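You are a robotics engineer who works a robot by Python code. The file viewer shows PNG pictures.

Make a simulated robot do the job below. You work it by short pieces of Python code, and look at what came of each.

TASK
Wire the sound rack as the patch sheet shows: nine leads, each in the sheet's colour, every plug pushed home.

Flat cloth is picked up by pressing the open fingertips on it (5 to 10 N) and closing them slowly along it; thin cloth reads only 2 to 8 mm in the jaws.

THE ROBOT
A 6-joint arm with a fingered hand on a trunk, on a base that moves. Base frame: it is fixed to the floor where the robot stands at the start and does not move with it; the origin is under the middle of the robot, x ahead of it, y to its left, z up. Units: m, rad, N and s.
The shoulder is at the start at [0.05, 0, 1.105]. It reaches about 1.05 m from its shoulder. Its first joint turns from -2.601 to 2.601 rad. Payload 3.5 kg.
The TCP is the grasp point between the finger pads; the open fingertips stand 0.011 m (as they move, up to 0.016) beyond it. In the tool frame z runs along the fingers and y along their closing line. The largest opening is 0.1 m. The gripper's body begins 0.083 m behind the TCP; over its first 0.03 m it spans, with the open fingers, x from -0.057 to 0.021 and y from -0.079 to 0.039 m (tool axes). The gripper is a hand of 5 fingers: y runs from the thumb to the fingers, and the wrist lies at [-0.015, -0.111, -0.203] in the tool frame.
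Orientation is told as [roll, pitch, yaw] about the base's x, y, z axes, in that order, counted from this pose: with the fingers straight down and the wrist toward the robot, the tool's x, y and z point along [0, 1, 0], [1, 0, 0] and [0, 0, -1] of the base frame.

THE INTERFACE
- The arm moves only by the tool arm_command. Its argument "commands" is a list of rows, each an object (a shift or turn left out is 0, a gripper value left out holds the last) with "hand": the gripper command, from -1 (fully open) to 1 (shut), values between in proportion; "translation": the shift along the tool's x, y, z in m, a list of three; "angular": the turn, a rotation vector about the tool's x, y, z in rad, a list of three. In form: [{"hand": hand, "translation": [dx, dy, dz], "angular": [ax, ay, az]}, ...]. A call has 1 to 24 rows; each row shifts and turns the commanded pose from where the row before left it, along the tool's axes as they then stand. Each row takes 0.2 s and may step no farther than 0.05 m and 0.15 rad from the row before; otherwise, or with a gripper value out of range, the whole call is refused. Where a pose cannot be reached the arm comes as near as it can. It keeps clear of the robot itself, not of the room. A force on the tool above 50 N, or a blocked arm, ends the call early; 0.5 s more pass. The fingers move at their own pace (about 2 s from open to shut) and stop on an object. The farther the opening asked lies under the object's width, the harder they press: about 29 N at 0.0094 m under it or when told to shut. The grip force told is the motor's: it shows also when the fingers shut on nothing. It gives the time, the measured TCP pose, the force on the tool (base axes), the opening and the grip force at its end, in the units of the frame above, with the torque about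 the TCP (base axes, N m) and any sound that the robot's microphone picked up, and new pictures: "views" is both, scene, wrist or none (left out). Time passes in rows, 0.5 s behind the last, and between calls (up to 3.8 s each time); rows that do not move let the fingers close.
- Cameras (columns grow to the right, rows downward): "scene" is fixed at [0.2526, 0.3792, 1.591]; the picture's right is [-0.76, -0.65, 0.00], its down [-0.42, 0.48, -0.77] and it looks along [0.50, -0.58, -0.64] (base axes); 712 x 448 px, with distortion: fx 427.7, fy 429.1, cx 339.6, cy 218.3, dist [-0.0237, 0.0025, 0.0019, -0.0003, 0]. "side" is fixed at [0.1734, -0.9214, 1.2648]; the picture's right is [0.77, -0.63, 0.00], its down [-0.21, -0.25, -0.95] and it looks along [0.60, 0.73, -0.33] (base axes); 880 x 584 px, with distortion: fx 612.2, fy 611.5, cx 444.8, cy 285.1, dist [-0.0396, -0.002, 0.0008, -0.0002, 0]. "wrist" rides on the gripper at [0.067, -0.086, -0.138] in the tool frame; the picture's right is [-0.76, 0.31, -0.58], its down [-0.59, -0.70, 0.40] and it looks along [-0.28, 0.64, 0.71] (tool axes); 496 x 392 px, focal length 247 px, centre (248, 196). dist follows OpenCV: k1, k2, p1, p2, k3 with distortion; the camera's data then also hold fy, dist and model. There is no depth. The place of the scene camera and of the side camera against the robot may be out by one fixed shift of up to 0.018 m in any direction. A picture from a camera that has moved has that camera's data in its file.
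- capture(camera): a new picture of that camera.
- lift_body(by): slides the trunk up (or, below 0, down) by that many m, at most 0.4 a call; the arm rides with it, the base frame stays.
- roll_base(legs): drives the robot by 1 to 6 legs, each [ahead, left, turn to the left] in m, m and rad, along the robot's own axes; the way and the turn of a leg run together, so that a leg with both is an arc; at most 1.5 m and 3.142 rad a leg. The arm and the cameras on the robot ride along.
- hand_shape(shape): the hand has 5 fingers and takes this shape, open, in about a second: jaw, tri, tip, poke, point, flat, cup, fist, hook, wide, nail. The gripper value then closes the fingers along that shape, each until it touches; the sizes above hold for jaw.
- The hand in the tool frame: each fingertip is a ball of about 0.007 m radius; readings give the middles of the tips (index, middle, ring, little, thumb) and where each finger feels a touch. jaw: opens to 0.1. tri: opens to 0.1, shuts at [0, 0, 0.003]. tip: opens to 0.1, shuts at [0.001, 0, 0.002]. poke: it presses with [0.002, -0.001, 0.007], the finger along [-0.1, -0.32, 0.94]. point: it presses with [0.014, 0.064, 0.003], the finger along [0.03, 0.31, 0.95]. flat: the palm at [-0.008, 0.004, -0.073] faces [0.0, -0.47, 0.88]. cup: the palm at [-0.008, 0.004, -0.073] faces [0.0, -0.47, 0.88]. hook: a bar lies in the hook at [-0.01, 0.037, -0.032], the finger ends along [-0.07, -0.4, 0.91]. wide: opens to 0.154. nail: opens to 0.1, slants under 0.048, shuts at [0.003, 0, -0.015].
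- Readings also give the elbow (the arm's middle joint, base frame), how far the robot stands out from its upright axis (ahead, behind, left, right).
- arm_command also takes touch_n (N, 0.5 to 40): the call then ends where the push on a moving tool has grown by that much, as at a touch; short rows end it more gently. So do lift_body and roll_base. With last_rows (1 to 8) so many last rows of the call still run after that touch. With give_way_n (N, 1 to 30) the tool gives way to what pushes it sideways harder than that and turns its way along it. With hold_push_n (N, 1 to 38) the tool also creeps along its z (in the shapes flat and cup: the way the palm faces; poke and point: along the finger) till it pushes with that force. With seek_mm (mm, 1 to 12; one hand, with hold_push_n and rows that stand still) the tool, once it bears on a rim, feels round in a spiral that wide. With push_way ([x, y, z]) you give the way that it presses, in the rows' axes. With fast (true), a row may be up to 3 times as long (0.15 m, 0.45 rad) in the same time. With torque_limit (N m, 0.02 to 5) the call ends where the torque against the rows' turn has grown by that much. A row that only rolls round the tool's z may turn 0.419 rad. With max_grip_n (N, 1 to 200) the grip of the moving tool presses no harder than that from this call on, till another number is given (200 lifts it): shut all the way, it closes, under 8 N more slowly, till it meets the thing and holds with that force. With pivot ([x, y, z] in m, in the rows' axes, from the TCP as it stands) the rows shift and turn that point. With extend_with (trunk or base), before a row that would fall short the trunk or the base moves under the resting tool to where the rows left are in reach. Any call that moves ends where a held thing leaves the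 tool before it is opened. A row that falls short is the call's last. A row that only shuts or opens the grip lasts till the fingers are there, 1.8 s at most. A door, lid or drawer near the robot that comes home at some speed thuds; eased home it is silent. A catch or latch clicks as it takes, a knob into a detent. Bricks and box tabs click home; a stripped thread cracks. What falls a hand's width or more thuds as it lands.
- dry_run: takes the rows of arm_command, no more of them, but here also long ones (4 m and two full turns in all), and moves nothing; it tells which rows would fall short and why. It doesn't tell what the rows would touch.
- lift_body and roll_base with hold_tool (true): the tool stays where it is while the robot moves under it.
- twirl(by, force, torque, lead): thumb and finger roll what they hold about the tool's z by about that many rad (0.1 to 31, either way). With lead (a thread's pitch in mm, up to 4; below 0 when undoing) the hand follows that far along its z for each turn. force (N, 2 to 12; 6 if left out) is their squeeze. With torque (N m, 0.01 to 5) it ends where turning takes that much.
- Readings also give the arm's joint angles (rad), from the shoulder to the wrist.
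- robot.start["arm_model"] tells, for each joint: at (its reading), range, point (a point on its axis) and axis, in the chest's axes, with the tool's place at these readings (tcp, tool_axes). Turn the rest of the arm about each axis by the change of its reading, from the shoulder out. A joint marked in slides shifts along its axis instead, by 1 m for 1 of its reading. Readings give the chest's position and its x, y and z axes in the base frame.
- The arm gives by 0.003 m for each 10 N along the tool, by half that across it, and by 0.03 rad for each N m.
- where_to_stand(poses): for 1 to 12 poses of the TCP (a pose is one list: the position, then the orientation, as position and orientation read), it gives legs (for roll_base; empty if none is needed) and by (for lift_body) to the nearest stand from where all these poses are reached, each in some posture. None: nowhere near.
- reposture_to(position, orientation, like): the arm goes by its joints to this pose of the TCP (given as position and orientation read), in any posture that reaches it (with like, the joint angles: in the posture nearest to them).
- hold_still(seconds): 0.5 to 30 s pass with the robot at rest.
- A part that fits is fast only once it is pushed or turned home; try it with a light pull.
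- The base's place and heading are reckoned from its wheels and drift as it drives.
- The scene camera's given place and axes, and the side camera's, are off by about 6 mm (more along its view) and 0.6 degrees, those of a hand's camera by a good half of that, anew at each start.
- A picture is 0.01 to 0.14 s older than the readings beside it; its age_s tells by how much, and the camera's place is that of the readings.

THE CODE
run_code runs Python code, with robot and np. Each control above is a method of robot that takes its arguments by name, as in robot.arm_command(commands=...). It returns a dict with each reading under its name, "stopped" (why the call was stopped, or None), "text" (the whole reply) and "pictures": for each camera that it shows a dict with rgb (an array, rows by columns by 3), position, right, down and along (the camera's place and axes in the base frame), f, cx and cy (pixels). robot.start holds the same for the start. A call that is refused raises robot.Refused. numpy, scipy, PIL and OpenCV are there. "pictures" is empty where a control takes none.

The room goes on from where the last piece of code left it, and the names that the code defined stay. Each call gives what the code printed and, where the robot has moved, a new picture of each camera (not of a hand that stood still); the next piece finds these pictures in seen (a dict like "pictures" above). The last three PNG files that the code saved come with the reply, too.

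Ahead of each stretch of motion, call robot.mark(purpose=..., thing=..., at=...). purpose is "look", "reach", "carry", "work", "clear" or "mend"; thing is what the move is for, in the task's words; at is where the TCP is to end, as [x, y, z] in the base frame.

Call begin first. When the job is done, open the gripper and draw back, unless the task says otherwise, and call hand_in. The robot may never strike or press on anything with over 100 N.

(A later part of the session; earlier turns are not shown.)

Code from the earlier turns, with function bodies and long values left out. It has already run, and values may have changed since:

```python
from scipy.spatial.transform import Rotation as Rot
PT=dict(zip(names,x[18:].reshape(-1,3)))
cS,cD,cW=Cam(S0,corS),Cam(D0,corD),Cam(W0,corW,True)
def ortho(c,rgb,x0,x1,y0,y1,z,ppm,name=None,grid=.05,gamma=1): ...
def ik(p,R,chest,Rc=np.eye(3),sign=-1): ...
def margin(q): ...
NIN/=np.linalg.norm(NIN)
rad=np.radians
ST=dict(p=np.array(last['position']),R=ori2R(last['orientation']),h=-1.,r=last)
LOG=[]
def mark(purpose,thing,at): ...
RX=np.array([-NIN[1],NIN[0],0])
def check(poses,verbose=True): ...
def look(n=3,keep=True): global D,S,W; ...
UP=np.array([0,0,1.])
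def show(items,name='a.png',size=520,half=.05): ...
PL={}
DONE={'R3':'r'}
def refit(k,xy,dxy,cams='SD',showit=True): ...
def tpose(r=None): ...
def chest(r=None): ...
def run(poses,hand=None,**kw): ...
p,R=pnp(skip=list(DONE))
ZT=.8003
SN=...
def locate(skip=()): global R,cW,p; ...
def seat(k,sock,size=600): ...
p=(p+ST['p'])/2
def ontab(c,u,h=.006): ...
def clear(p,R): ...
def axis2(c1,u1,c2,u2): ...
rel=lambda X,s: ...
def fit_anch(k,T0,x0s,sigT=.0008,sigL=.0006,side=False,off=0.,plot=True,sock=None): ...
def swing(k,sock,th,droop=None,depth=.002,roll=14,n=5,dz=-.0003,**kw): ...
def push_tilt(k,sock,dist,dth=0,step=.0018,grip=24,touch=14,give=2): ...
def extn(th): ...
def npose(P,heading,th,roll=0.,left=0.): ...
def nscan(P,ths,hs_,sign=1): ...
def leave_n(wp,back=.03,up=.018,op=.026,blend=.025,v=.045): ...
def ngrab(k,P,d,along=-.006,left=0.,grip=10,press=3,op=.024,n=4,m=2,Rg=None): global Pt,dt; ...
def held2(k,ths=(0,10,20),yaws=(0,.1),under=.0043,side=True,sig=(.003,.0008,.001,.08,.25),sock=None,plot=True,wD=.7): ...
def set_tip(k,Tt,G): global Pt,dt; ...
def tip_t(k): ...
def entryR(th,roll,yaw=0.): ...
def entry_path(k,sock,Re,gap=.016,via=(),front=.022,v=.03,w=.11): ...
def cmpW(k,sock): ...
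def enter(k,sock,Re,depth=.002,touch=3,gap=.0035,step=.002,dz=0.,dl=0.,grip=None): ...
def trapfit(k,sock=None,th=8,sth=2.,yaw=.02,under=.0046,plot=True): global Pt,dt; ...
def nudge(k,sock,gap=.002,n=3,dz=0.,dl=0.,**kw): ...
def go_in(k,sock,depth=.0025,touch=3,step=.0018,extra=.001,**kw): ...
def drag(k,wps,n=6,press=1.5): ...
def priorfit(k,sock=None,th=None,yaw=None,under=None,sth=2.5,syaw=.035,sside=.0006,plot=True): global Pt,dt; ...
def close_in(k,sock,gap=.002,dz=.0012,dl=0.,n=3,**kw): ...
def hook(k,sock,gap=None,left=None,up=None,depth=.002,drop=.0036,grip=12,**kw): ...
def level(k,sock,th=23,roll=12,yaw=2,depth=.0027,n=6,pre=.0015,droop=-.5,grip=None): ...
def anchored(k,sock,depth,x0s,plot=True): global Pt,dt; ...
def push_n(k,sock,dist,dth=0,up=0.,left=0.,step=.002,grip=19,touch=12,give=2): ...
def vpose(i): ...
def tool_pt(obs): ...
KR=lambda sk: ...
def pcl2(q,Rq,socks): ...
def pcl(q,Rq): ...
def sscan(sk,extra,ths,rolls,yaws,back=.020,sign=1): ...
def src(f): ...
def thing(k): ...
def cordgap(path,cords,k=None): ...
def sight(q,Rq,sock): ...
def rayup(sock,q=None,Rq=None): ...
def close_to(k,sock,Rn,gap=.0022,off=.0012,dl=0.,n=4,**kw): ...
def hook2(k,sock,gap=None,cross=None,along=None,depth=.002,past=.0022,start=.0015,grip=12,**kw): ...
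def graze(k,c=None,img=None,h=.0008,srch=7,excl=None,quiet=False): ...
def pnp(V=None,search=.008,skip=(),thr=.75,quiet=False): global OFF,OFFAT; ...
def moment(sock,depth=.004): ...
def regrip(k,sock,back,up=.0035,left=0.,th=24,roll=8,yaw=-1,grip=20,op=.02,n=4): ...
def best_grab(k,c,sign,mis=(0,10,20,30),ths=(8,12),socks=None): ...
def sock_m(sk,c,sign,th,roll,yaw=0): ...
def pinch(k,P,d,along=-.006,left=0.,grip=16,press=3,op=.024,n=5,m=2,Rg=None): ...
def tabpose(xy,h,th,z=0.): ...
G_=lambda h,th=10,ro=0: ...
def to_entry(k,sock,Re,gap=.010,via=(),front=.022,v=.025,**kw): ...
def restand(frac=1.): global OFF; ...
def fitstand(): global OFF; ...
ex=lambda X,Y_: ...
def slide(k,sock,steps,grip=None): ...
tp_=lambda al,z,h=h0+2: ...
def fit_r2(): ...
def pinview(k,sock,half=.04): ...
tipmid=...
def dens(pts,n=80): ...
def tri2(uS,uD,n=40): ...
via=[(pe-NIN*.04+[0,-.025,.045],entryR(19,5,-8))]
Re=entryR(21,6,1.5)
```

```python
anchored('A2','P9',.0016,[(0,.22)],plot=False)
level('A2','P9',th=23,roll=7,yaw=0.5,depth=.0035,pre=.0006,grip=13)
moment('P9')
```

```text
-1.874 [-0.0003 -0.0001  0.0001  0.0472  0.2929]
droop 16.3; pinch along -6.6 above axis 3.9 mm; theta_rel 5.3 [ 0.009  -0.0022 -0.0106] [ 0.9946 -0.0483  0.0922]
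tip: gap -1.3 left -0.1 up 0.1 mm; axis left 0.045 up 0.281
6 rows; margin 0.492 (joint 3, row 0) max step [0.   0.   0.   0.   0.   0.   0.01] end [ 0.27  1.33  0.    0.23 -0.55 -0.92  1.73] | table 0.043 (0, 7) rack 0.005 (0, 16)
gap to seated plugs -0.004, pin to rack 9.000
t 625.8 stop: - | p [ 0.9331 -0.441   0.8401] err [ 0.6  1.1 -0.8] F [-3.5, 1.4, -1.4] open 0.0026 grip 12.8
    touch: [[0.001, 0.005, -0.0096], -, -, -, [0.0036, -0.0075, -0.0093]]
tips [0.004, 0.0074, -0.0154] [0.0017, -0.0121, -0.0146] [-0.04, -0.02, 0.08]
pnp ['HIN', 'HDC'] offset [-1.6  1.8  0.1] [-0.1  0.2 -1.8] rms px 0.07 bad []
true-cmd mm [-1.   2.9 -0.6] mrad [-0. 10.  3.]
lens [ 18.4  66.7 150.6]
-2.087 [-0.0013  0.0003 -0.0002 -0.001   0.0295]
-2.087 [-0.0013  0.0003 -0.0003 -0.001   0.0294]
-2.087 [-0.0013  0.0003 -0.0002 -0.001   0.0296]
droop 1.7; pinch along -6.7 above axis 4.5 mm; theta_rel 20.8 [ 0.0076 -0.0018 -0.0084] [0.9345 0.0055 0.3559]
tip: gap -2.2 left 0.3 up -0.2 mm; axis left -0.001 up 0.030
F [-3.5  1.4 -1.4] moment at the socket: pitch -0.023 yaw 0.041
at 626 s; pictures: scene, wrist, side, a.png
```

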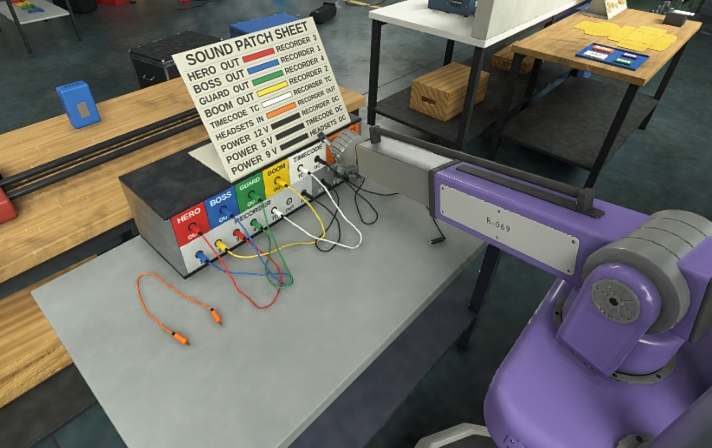

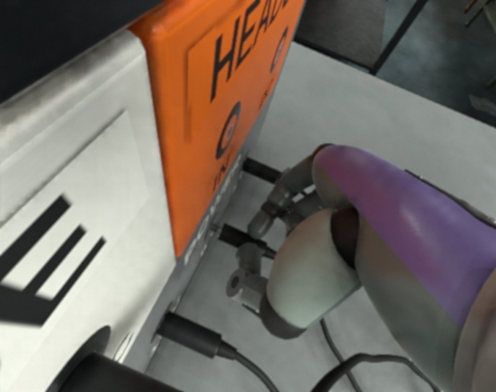

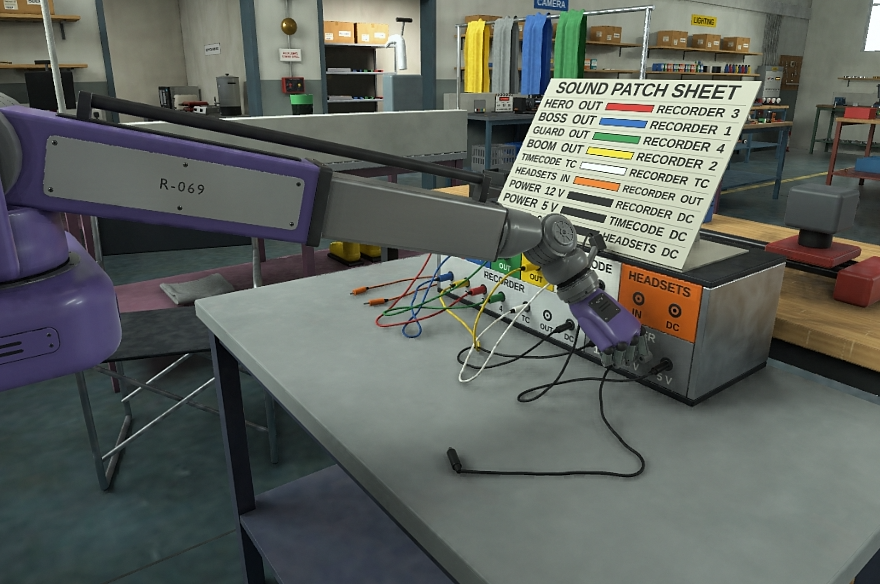

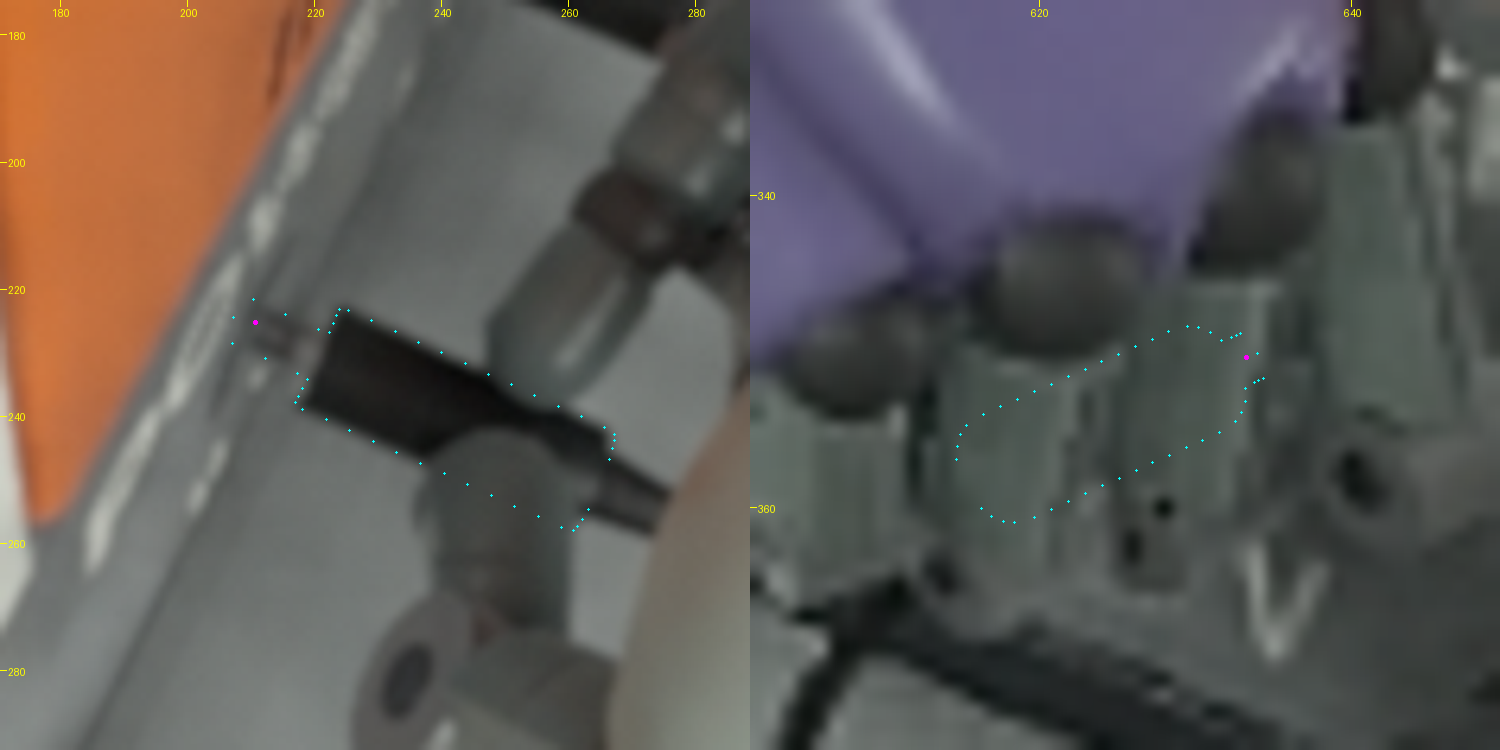

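```python
r=push_n('A2','P9',.009,dth=2,up=-.0008,left=.0003,touch=11,grip=15,give=2)
moment('P9')
```

```text
1 rows; margin 0.498 (joint 3, row 0) max step [0.   0.01 0.   0.   0.01 0.04 0.03] end [ 0.27  1.33  0.    0.23 -0.56 -0.89  1.76] | table 0.048 (0, 7) rack 0.009 (0, 16)
t 627.3 stop: - | p [ 0.9397 -0.4412  0.8406] err [-2.2  1.   0.5] F [-6.1, 1.2, 0.8] open 0.0023 grip 15.1
    touch: [[0.0011, 0.006, -0.0089], -, -, -, [0.0011, -0.0066, -0.0073]]
tips [0.006, 0.008, -0.0162] [0.0008, -0.0099, -0.0134] [-0.02, -0.05, 0.0]
pnp ['HIN', 'HDC'] offset [-0.   1.   0.4] [ 0.4 -0.3 -0.7] rms px 0.04 bad []
true-cmd mm [-2.2  2.   0.9] mrad [-1.  7.  2.]
fingertip back/left/up from the socket [ 19.8 -10.8   5.1]
fingertip back/left/up from the socket [23.5  7.5  2.6]
lens [ 16.4  66.2 151.6] theta 24.7
F [-6.1  1.2  0.8] moment at the socket: pitch 0.035 yaw -0.026
at 627 s; pictures: scene, wrist, side, a.png
```

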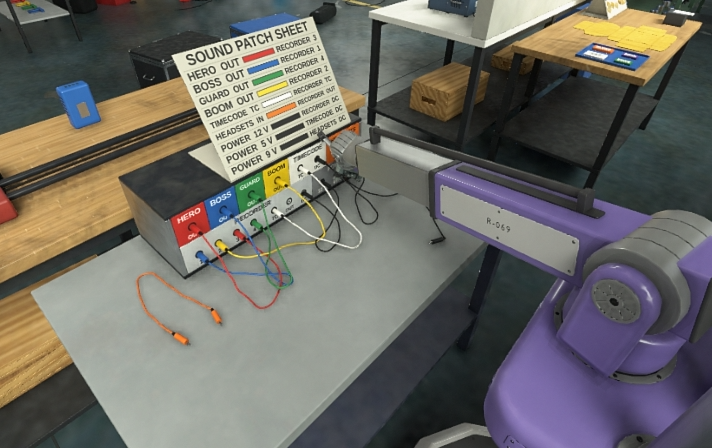

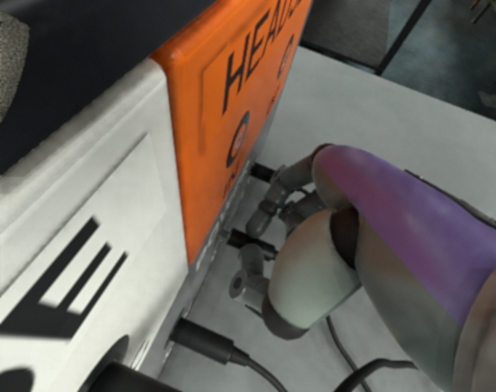

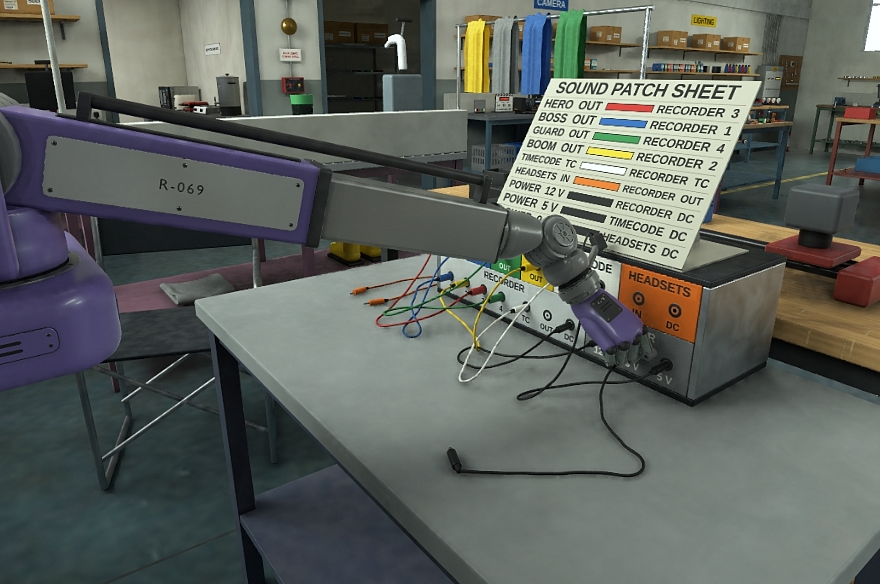

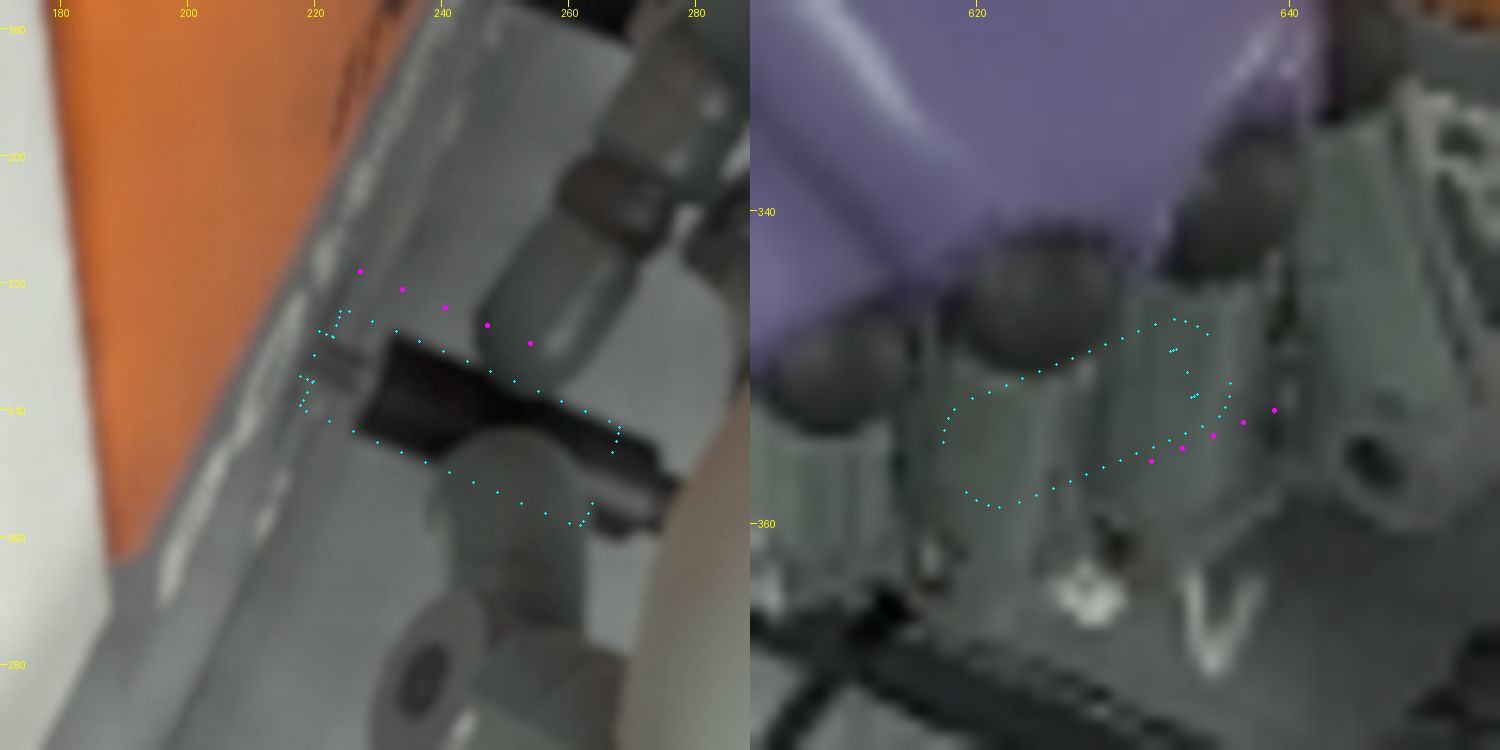

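```python
import re
for i,r_ in enumerate(LOG):
    q,Rq=tpose(r_)
    if q[0]>.92 and (abs(q[1]+.5)<.02 or abs(q[1]+.44)<.015 or abs(q[1]+.38)<.02) and q[2]<.87:
        t=np.array(r_['fingertips']);m_=q+Rq@((t[0]+t[4])/2)
        sk=min(('P5','P9','P12'),key=lambda s:abs(PT[s][1]-q[1]))
        tc=[l for l in r_['text'].split('\n') if l.startswith('touch') or l.startswith('heard')]
        print(i,sk,round(r_['time'],1) if 'time' in r_ else '',rel(m_,sk),r_['contact_force'],tc)
```

```text
140 P12 378.9 [30.4 -1.8 -6.5] [-1.5, -0.2, -0.1] ['touch: [[0.0044, 0.0047, -0.0125], -, -, -, [0.0025, -0.0048, -0.0108]]']
141 P12 380.3 [31.6 -5.6 -2. ] [0.2, 0.6, 0.0] ['touch: [[0.0041, 0.0049, -0.0131], -, -, -, [0.0019, -0.0045, -0.0092]]']
142 P12 381.6 [30.1 -5.2  0.2] [-0.8, 0.3, 0.0] ['touch: [[0.0027, 0.0071, -0.01], -, -, -, [-0.0004, -0.0032, -0.0095]]']
149 P12 398.4 [34.2 -3.1 -2.3] [0.0, -0.1, 0.0] ['touch: [[0.0041, 0.0056, -0.0147], -, -, -, [0.0029, -0.0062, -0.0126]]']
150 P12 399.5 [32.  -4.5 -6.6] [-0.3, 0.6, 1.1] ['touch: [[0.0041, 0.0059, -0.0137], -, -, -, [0.0025, -0.0041, -0.0116]]']
151 P12 401.2 [29.4 -5.6  2.5] [-3.5, 0.5, -1.3] ['touch: [[0.0048, 0.0055, -0.0149], -, -, -, [0.0028, -0.0058, -0.0115]]']
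152 P12 402.8 [25.1 -6.8  4.8] [-9.8, -1.0, -0.4] ['touch: [[0.002, 0.0062, -0.0122], -, -, -, [-0.0003, -0.0048, -0.0119]]']
153 P12 404.0 [20.8 -5.7  4.9] [-18.0, 0.3, 1.0] ['touch: [[0.002, 0.0067, -0.0114], -, -, -, [-0.0003, -0.0044, -0.0115]]', 'heard: snap']
154 P12 405.1 [20.3 -2.8  3.7] [-0.9, 0.6, -0.6] []
193 P5 505.9 [35.6 -4.5 -1.7] [-0.2, 0.6, -0.2] ['touch: [[0.004, 0.0059, -0.0126], -, -, -, [0.0025, -0.0046, -0.0096]]']
194 P5 507.2 [30.6 -8.6 -3.6] [-2.5, 1.3, 0.1] ['touch: [[0.0028, 0.0059, -0.0112], -, -, -, [0.0, -0.0051, -0.009]]']
195 P5 509.0 [31.5 -4.2  7.3] [-3.7, -0.5, -0.4] ['touch: [[0.0026, 0.0062, -0.0105], -, -, -, [-0.0011, -0.0047, -0.0086]]']
196 P5 510.2 [26.8 -3.1  6.9] [-10.8, -1.4, 0.0] ['touch: [[0.0001, 0.0052, -0.0093], -, -, -, [-0.0035, -0.0064, -0.007]]']
197 P5 511.2 [20.4 -0.7  9.3] [1.0, 2.6, 1.8] []
198 P5 515.4 [28.3 -5.5  1.8] [-1.9, 0.8, 1.0] ['touch: [[0.0009, 0.0047, -0.0104], -, -, -, [0.0036, -0.006, -0.008]]']
199 P5 519.8 [28.6 -4.2 -0.3] [-0.1, 1.1, 0.2] ['touch: [[0.0039, 0.0064, -0.0149], -, -, -, [0.0017, -0.0048, -0.014]]']
200 P5 521.9 [19.8 -6.3  2.6] [-15.1, -2.0, 1.4] ['touch: [[0.0043, 0.0051, -0.0149], -, -, -, [-0.0005, -0.0058, -0.0144]]', 'heard: snap']
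201 P5 523.0 [22.4 -6.8  0.1] [-0.1, -0.7, -0.7] []
242 P9 622.9 [33.5 -0.8 -3.9] [-0.1, 0.7, 0.0] ['touch: [[0.0031, 0.0039, -0.0122], -, -, -, [0.0022, -0.0058, -0.0111]]']
243 P9 624.1 [30.8 -3.3 -4.2] [-2.4, 1.0, 1.3] ['touch: [[0.002, 0.0045, -0.011], -, -, -, [0.0034, -0.0063, -0.0111]]']
244 P9 625.8 [28.2 -1.4  3.2] [-3.5, 1.4, -1.4] ['touch: [[0.001, 0.005, -0.0096], -, -, -, [0.0036, -0.0075, -0.0093]]']
245 P9 627.3 [21.6 -2.7  3.5] [-6.1, 1.2, 0.8] ['touch: [[0.0011, 0.006, -0.0089], -, -, -, [0.0011, -0.0066, -0.0073]]']
at 627 s; pictures: none, as the robot has not moved
```

```python
r=regrip('A2','P9',back=.0285,up=-.0005,left=0.,th=25,roll=4,yaw=0,grip=19,op=.018)
```

```text
8 rows; margin 0.491 (joint 3, row 0) max step [0.01 0.01 0.   0.   0.04 0.01 0.03] end [ 0.26  1.31  0.    0.23 -0.64 -0.88  1.82] | table 0.045 (3, 7) rack 0.009 (0, 16)
gap to seated plugs 0.002, pin to rack 9.000
t 632.1 stop: - | p [ 0.9353 -0.4398  0.8357] err [-0.1  0.8  0.3] F [0.7, -0.4, 0.3] open 0.0054 grip 18.6
    mean force: [-0.65, -0.45, 0.47]
    touch: [[0.004, 0.0061, -0.0144], -, -, -, [0.0016, -0.0062, -0.0142]]
tips [0.0039, 0.0089, -0.016] [0.0022, -0.0111, -0.0146]
pnp ['HIN', 'HDC'] offset [ 0.2  0.9 -0. ] [ 0.3 -0.1 -0.8] rms px 0.04 bad []
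true-cmd mm [0.  1.7 0.3] mrad [-0.  6.  1.]
fingertip back/left/up from the socket [26.  -9.7 -0.8]
fingertip back/left/up from the socket [27.  10.4 -1.4]
F [-0.65 -0.45  0.47] moment at the socket: pitch 0.004 yaw -0.027
lens [ 20.4  75.2 142.8]
at 632 s; pictures: scene, wrist, side, a.png
```

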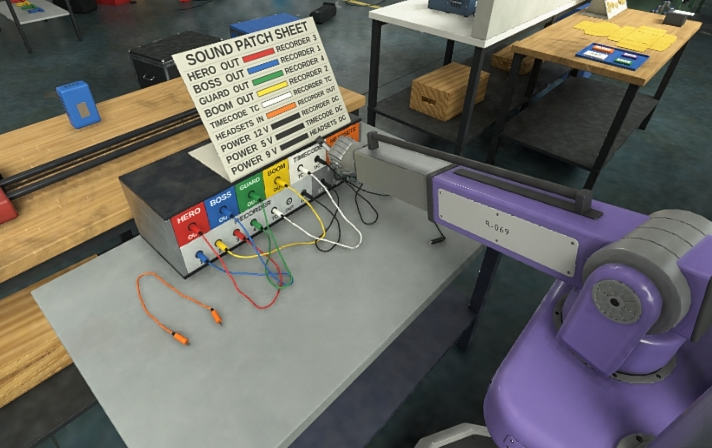

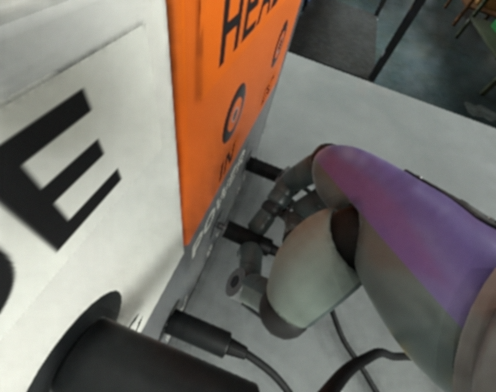

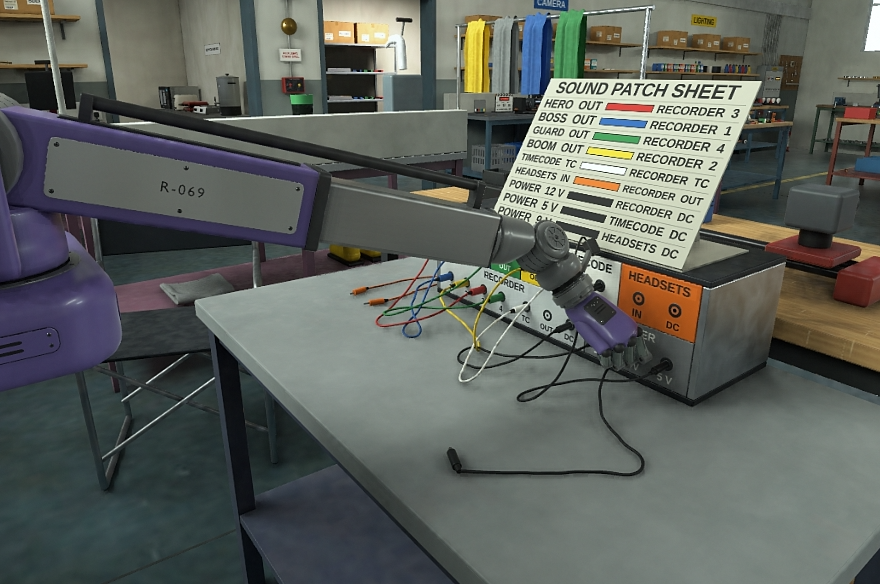

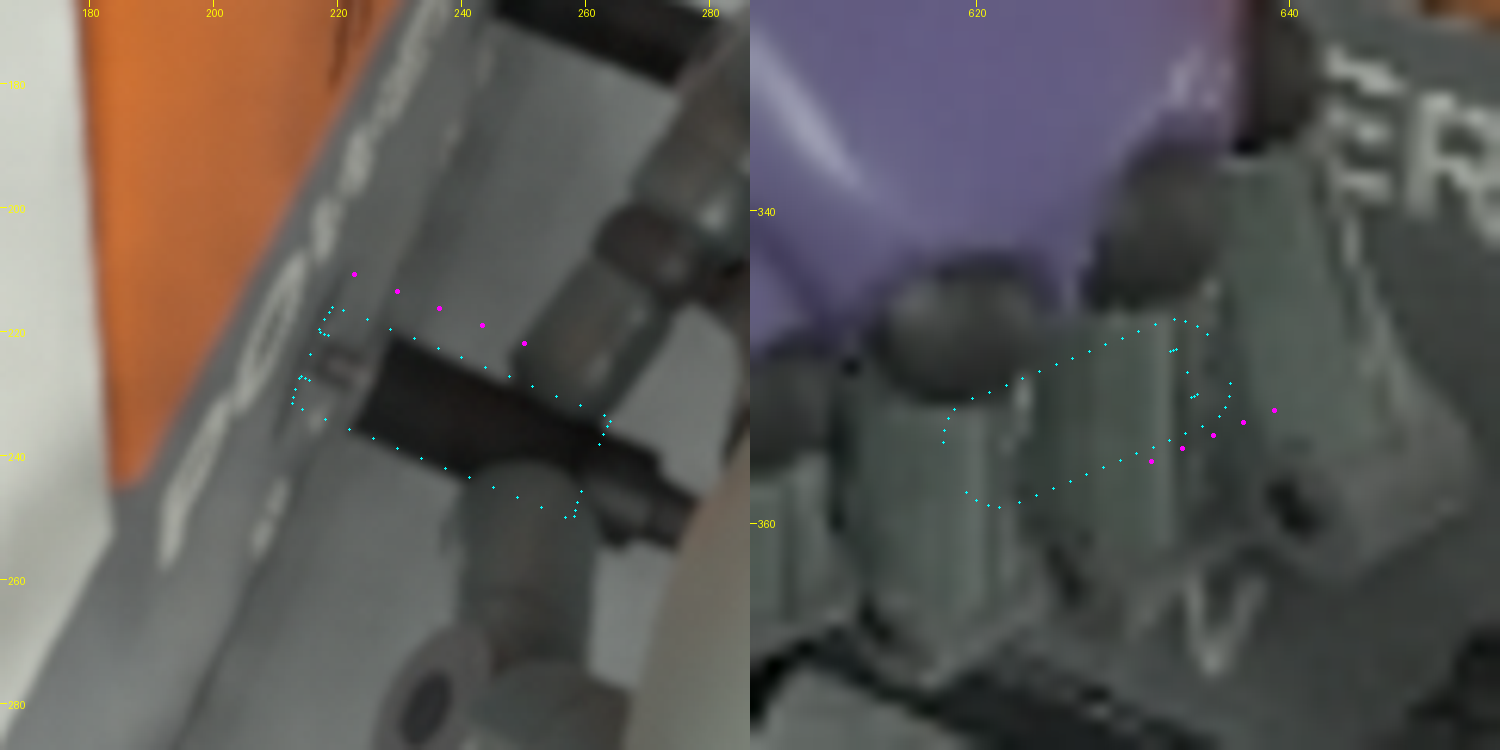

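```python
r=push_n('A2','P9',.014,dth=2,touch=20,grip=22,give=1.5)
moment('P9')
```

```text
1 rows; margin 0.486 (joint 3, row 0) max step [0.   0.   0.   0.01 0.01 0.04 0.03] end [ 0.25  1.31  0.    0.23 -0.65 -0.85  1.85] | table 0.043 (0, 7) rack 0.003 (0, 16)
t 634.2 stop: stopped in row 7: the force on the tool changed by as much as was asked; th | p [ 0.9405 -0.4411  0.8373] err [-9.3  0.1  1.8] F [-8.1, -0.8, 2.0] open 0.0048 grip 21.5
    touch: [[0.0031, 0.0054, -0.0149], -, -, -, [0.0001, -0.0061, -0.0145]]
tips [0.0051, 0.0092, -0.0161] [-0.0013, -0.0098, -0.0151] [-0.04, -0.09, -0.06]
pnp ['HIN', 'HDC'] offset [-0.5  0.5  0.3] [ 0.2  0.1 -1.3] rms px 0.06 bad []
true-cmd mm [-0.5  0.5  0.3] mrad [-0. -0.  1.]
fingertip back/left/up from the socket [ 21.2 -11.6   1.6]
fingertip back/left/up from the socket [26.2  7.7 -0.9]
lens [ 21.7  73.4 144.8] theta 27.4
F [-8.1 -0.8  2. ] moment at the socket: pitch 0.069 yaw -0.044
at 634 s; pictures: scene, wrist, side, a.png
```

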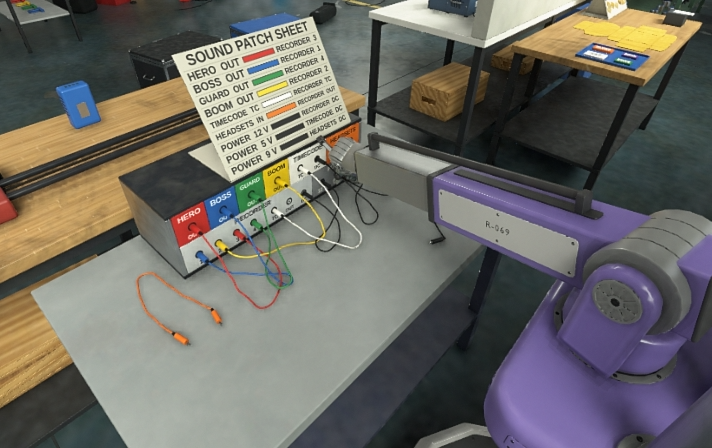

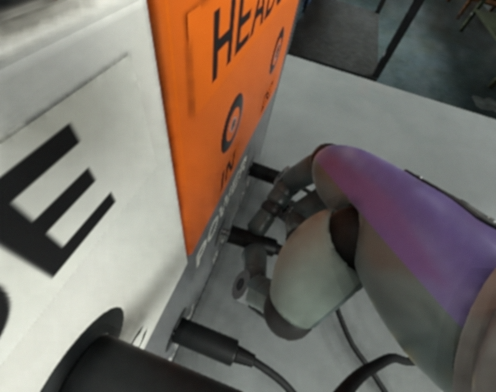

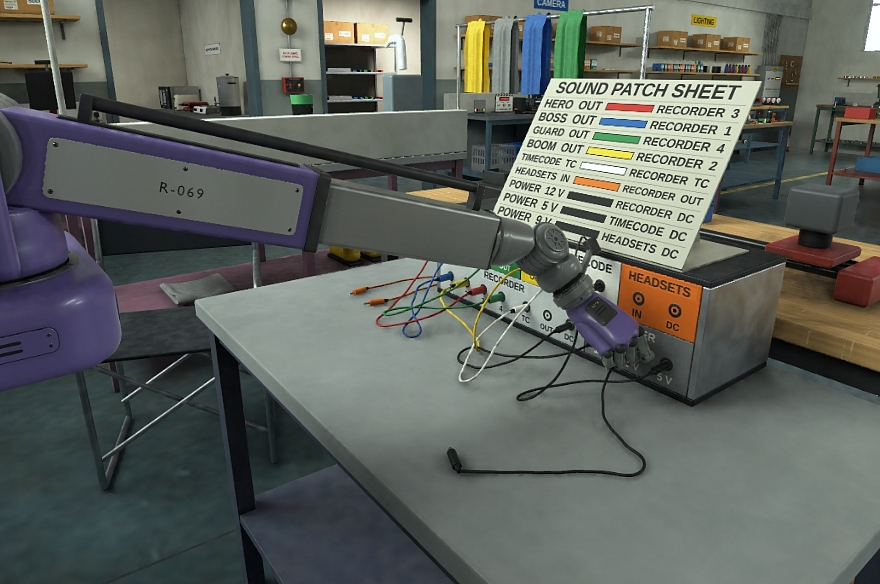

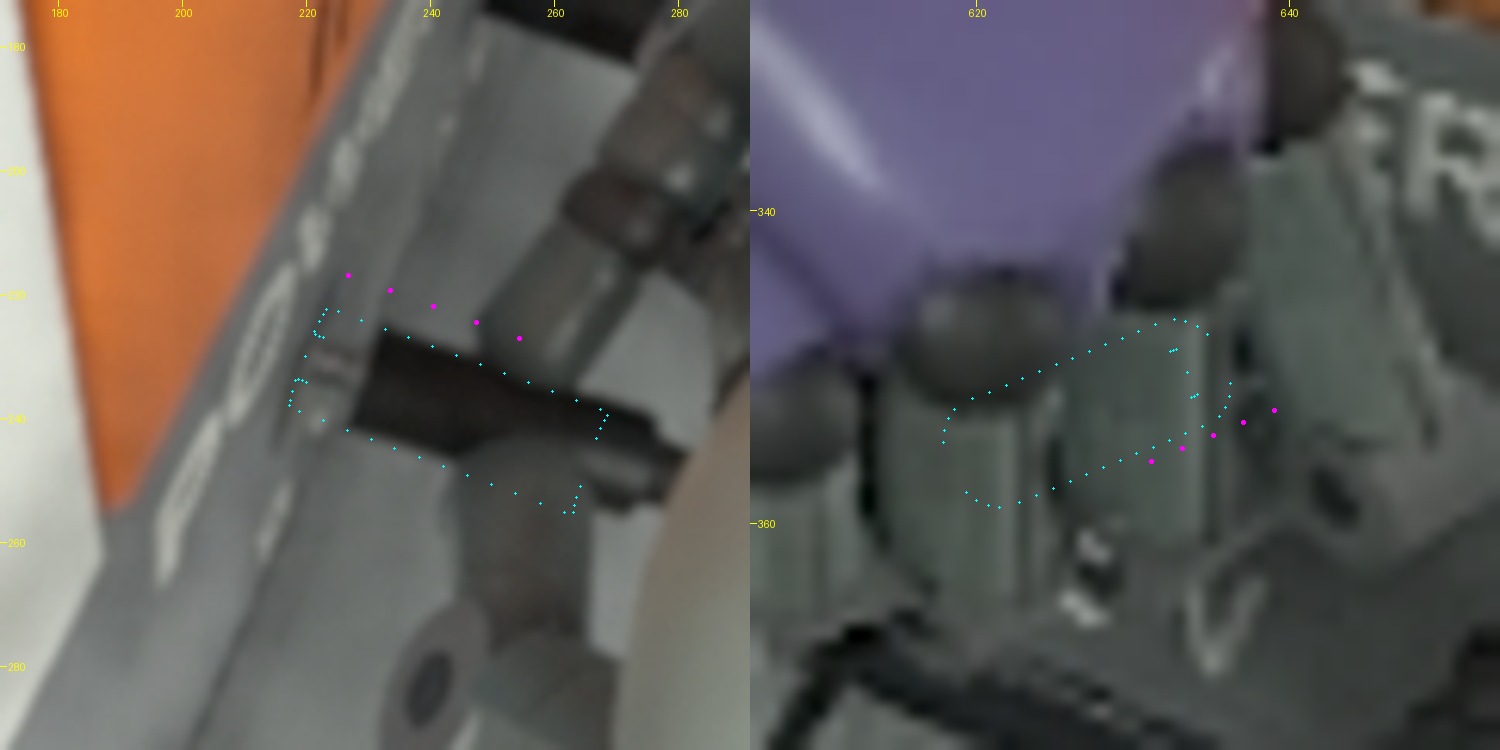

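```python
def nudge(k,sock,dn=0.,dl=0.,du=0.,dyaw=0.,dth=0.,still=2,purpose='work',**kw):
    G=tipmid();c0=ST['p']+ST['R']@G;Rn=Rot.from_rotvec([0,0,rad(dyaw)]).as_matrix()@Rot.from_rotvec(-RX*rad(dth)).as_matrix()@ST['R']
    q=c0+(NIN*dn+RX*dl+UP*du)*1e-3-Rn@G
    mark(purpose,thing(k)+' into '+SN[sock],q);r=run([(q,Rn)]*(1+still),1.,**kw);print('tips',r['fingertips'][0],r['fingertips'][4],r['wrist_torque'])
    robot.capture(camera='wrist');locate(skip=[sock]);seat(k,sock,size=750);moment(sock);return r
r=nudge('A2','P9',dl=.9,du=1.3)
```

```text
t 635.1 stop: - | p [ 0.9404 -0.4411  0.8377] err [-0.1 -0.9 -0.9] F [-7.2, -0.7, 0.7] open 0.0047 grip 21.3
    mean force: [-7.17, -0.11, 0.73]
    touch: [[0.0035, 0.0059, -0.0147], -, -, -, [0.0007, -0.0049, -0.0142]]
tips [0.0051, 0.0092, -0.0161] [-0.0013, -0.0098, -0.0151] [0.0, -0.09, -0.04]
pnp ['HIN', 'HDC'] offset [-0.   0.2 -0.1] [ 0.4 -0.2 -0.6] rms px 0.04 bad []
true-cmd mm [-0.2 -0.7 -1. ] mrad [0. 1. 1.]
fingertip back/left/up from the socket [ 20.8 -11.9   1.6]
fingertip back/left/up from the socket [25.8  7.3 -0.9]
F [-7.17 -0.11  0.73] moment at the socket: pitch 0.029 yaw -0.042
at 635 s; pictures: scene, wrist, side, a.png
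```

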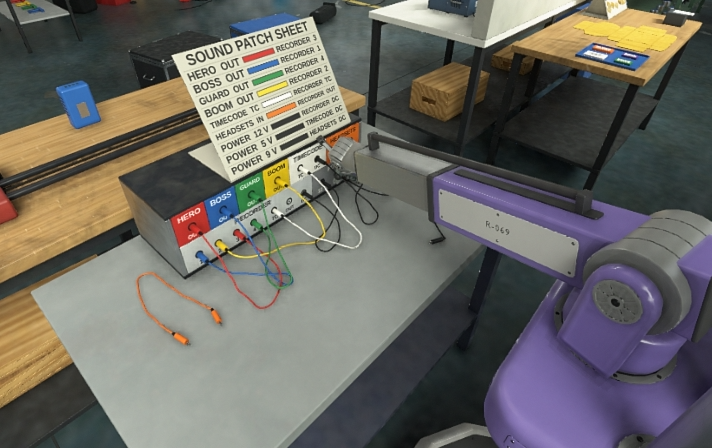

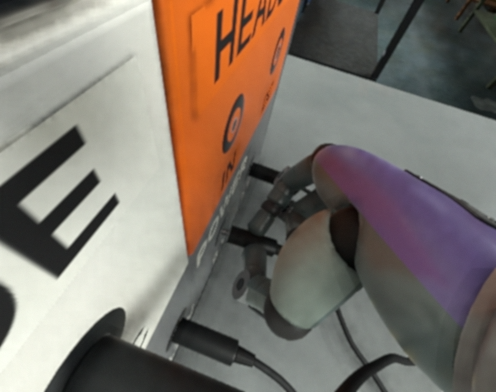

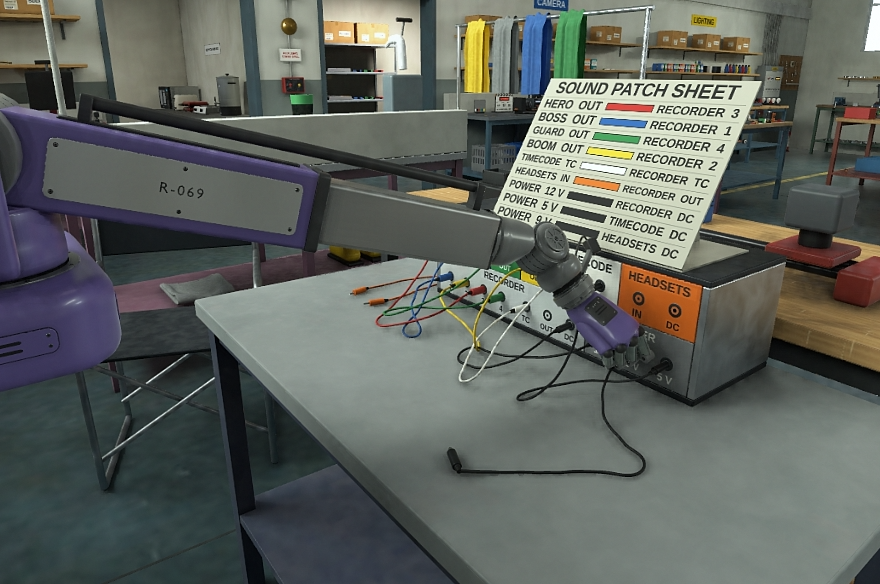

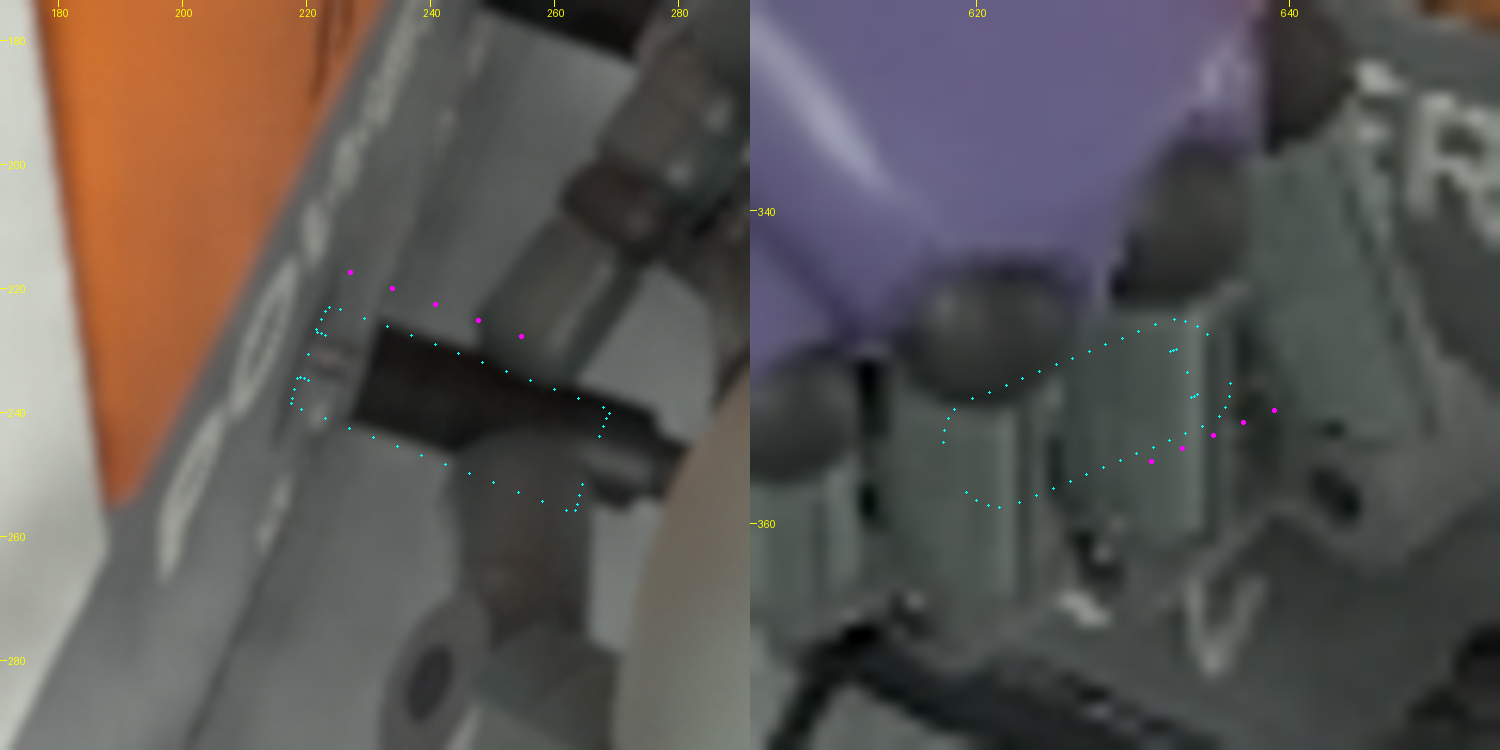

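```python
def push_c(k,sock,steps,touch=15,grip=22,give=None):
    """steps: (in, left, up mm, yaw, pitch deg) from the commanded pose"""
    G=tipmid();c0=ST['p']+ST['R']@G;path=[]
    for a,b,c,y,t in steps:
        Rn=Rot.from_rotvec([0,0,rad(y)]).as_matrix()@Rot.from_rotvec(-RX*rad(t)).as_matrix()@ST['R'];path.append((c0+(NIN*a+RX*b+UP*c)*1e-3-Rn@G,Rn))
    check(path[-1:]);mark('work',thing(k)+' into '+SN[sock],path[-1][0])
    r=run(path,hand=1.,touch_n=touch,max_grip_n=grip,**(dict(give_way_n=give) if give else {}));print('tips',r['fingertips'][0],r['fingertips'][4],r['wrist_torque'])
    robot.capture(camera='wrist');locate(skip=[sock]);seat(k,sock,size=750);moment(sock);print('lens',rel(p+R@np.array([.067,-.086,-.138]),sock));return r
r=push_c('A2','P9',[(0,.9,.3,-1,0),(.5,1.6,.5,-2,0),(2,1.9,.5,-2.5,.3),(4,2,.5,-2.5,.6),(6,2,.5,-2.5,1),(8,2,.4,-2.5,1.3),(10,2,.3,-2.5,1.6)],touch=15)
```

```text
1 rows; margin 0.483 (joint 3, row 0) max step [0.01 0.   0.   0.01 0.03 0.01 0.08] end [ 0.24  1.31  0.    0.23 -0.68 -0.87  1.93] | table 0.046 (0, 7) rack 0.003 (0, 1)
t 636.8 stop: - | p [ 0.9479 -0.4396  0.8388] err [-3.1 -0.7 -0.3] F [-15.9, -0.1, 3.0] open 0.0047 grip 21.8
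    touch: [[0.0028, 0.0066, -0.0148], -, -, -, [-0.0008, -0.0052, -0.0139]]
    heard: snap
tips [0.0051, 0.0092, -0.0161] [-0.0024, -0.0097, -0.0154] [0.0, -0.18, -0.07]
pnp ['HIN', 'HDC'] offset [-0.6  0.2  0.2] [ 0.1  0.1 -0.7] rms px 0.03 bad []
true-cmd mm [-3.7 -0.5 -0.1] mrad [-3.  5. -1.]
fingertip back/left/up from the socket [14.7 -9.9  2.8]
fingertip back/left/up from the socket [20.   9.6 -0. ]
F [-15.9  -0.1   3. ] moment at the socket: pitch 0.072 yaw -0.054
lens [ 14.6  75.7 145.8]
at 637 s; pictures: scene, wrist, side, a.png
```

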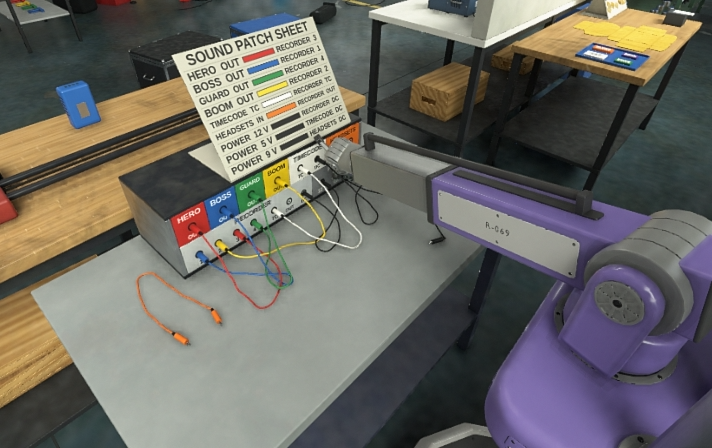

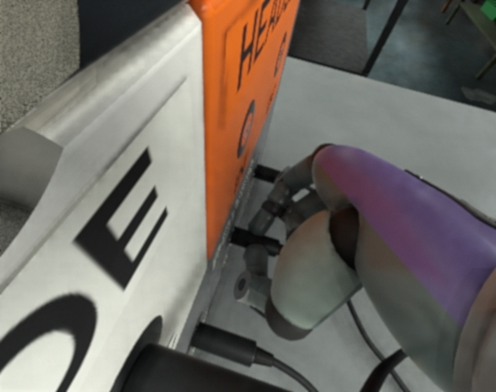

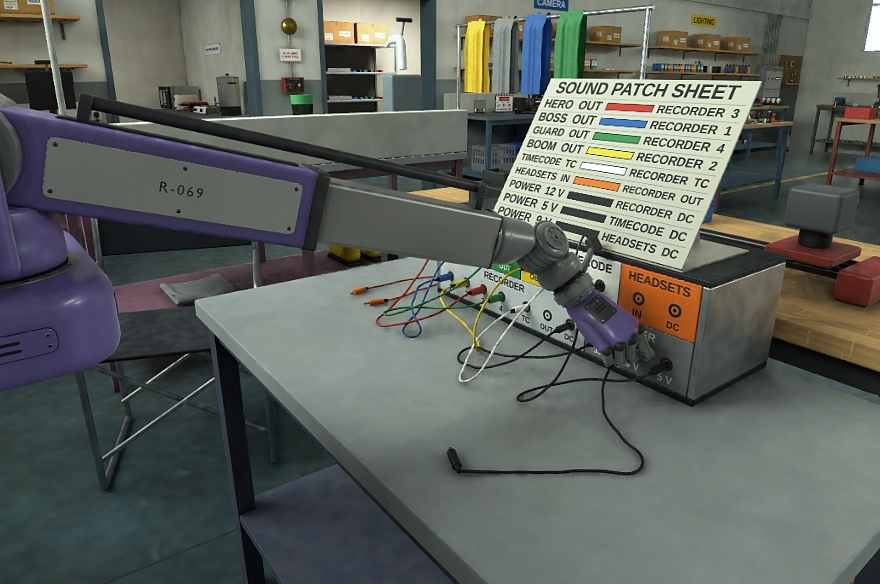

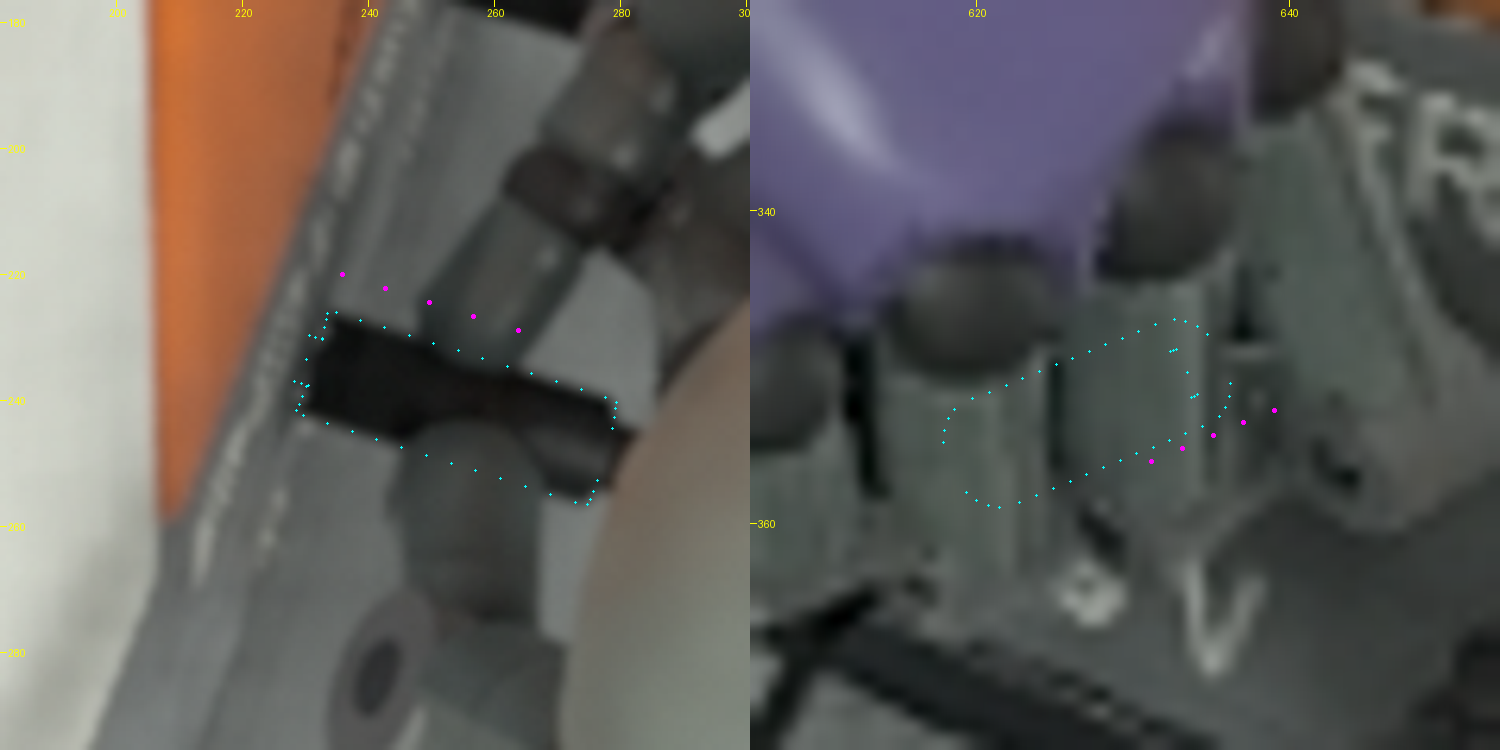

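```python
DONE['P9']='A'
a=ontab(cD,(450,451));b=ontab(cD,(458,470));print(a,b)
it=refit('A1',(a+b)/2,a-b,'SD');show(it,size=600)
P,d=PL['A1'];h0=np.degrees(np.arctan2(d[1],d[0]));print(h0)
c_,Rc_=chest()
for h in (h0+30,h0+15,h0,h0-15,h0-30,h0-40):
    print(round(h),[round(float(margin(ik(*npose(P-d*.0065,h,th),c_,Rc_,-1))[0]),2) for th in (6,10,14)])
ortho(cD,D['rgb'],.48,1.0,-.8,-.2,ZT+.003,1500,'b.png')
```

```text
[ 0.5987 -0.4148  0.8063] [ 0.5803 -0.4521  0.8063]
A1 [ 0.5909 -0.4318  0.8059] [0.4545 0.8907 0.    ]
62.967131991697514
93 [0.04, 0.09, 0.14]
78 [-0.08, -0.04, -0.0]
63 [-0.17, -0.15, -0.12]
48 [-0.23, -0.22, -0.21]
33 [-0.24, -0.25, -0.26]
23 [-0.22, -0.25, -0.27]
at 637 s; pictures: a.png, b.png
```

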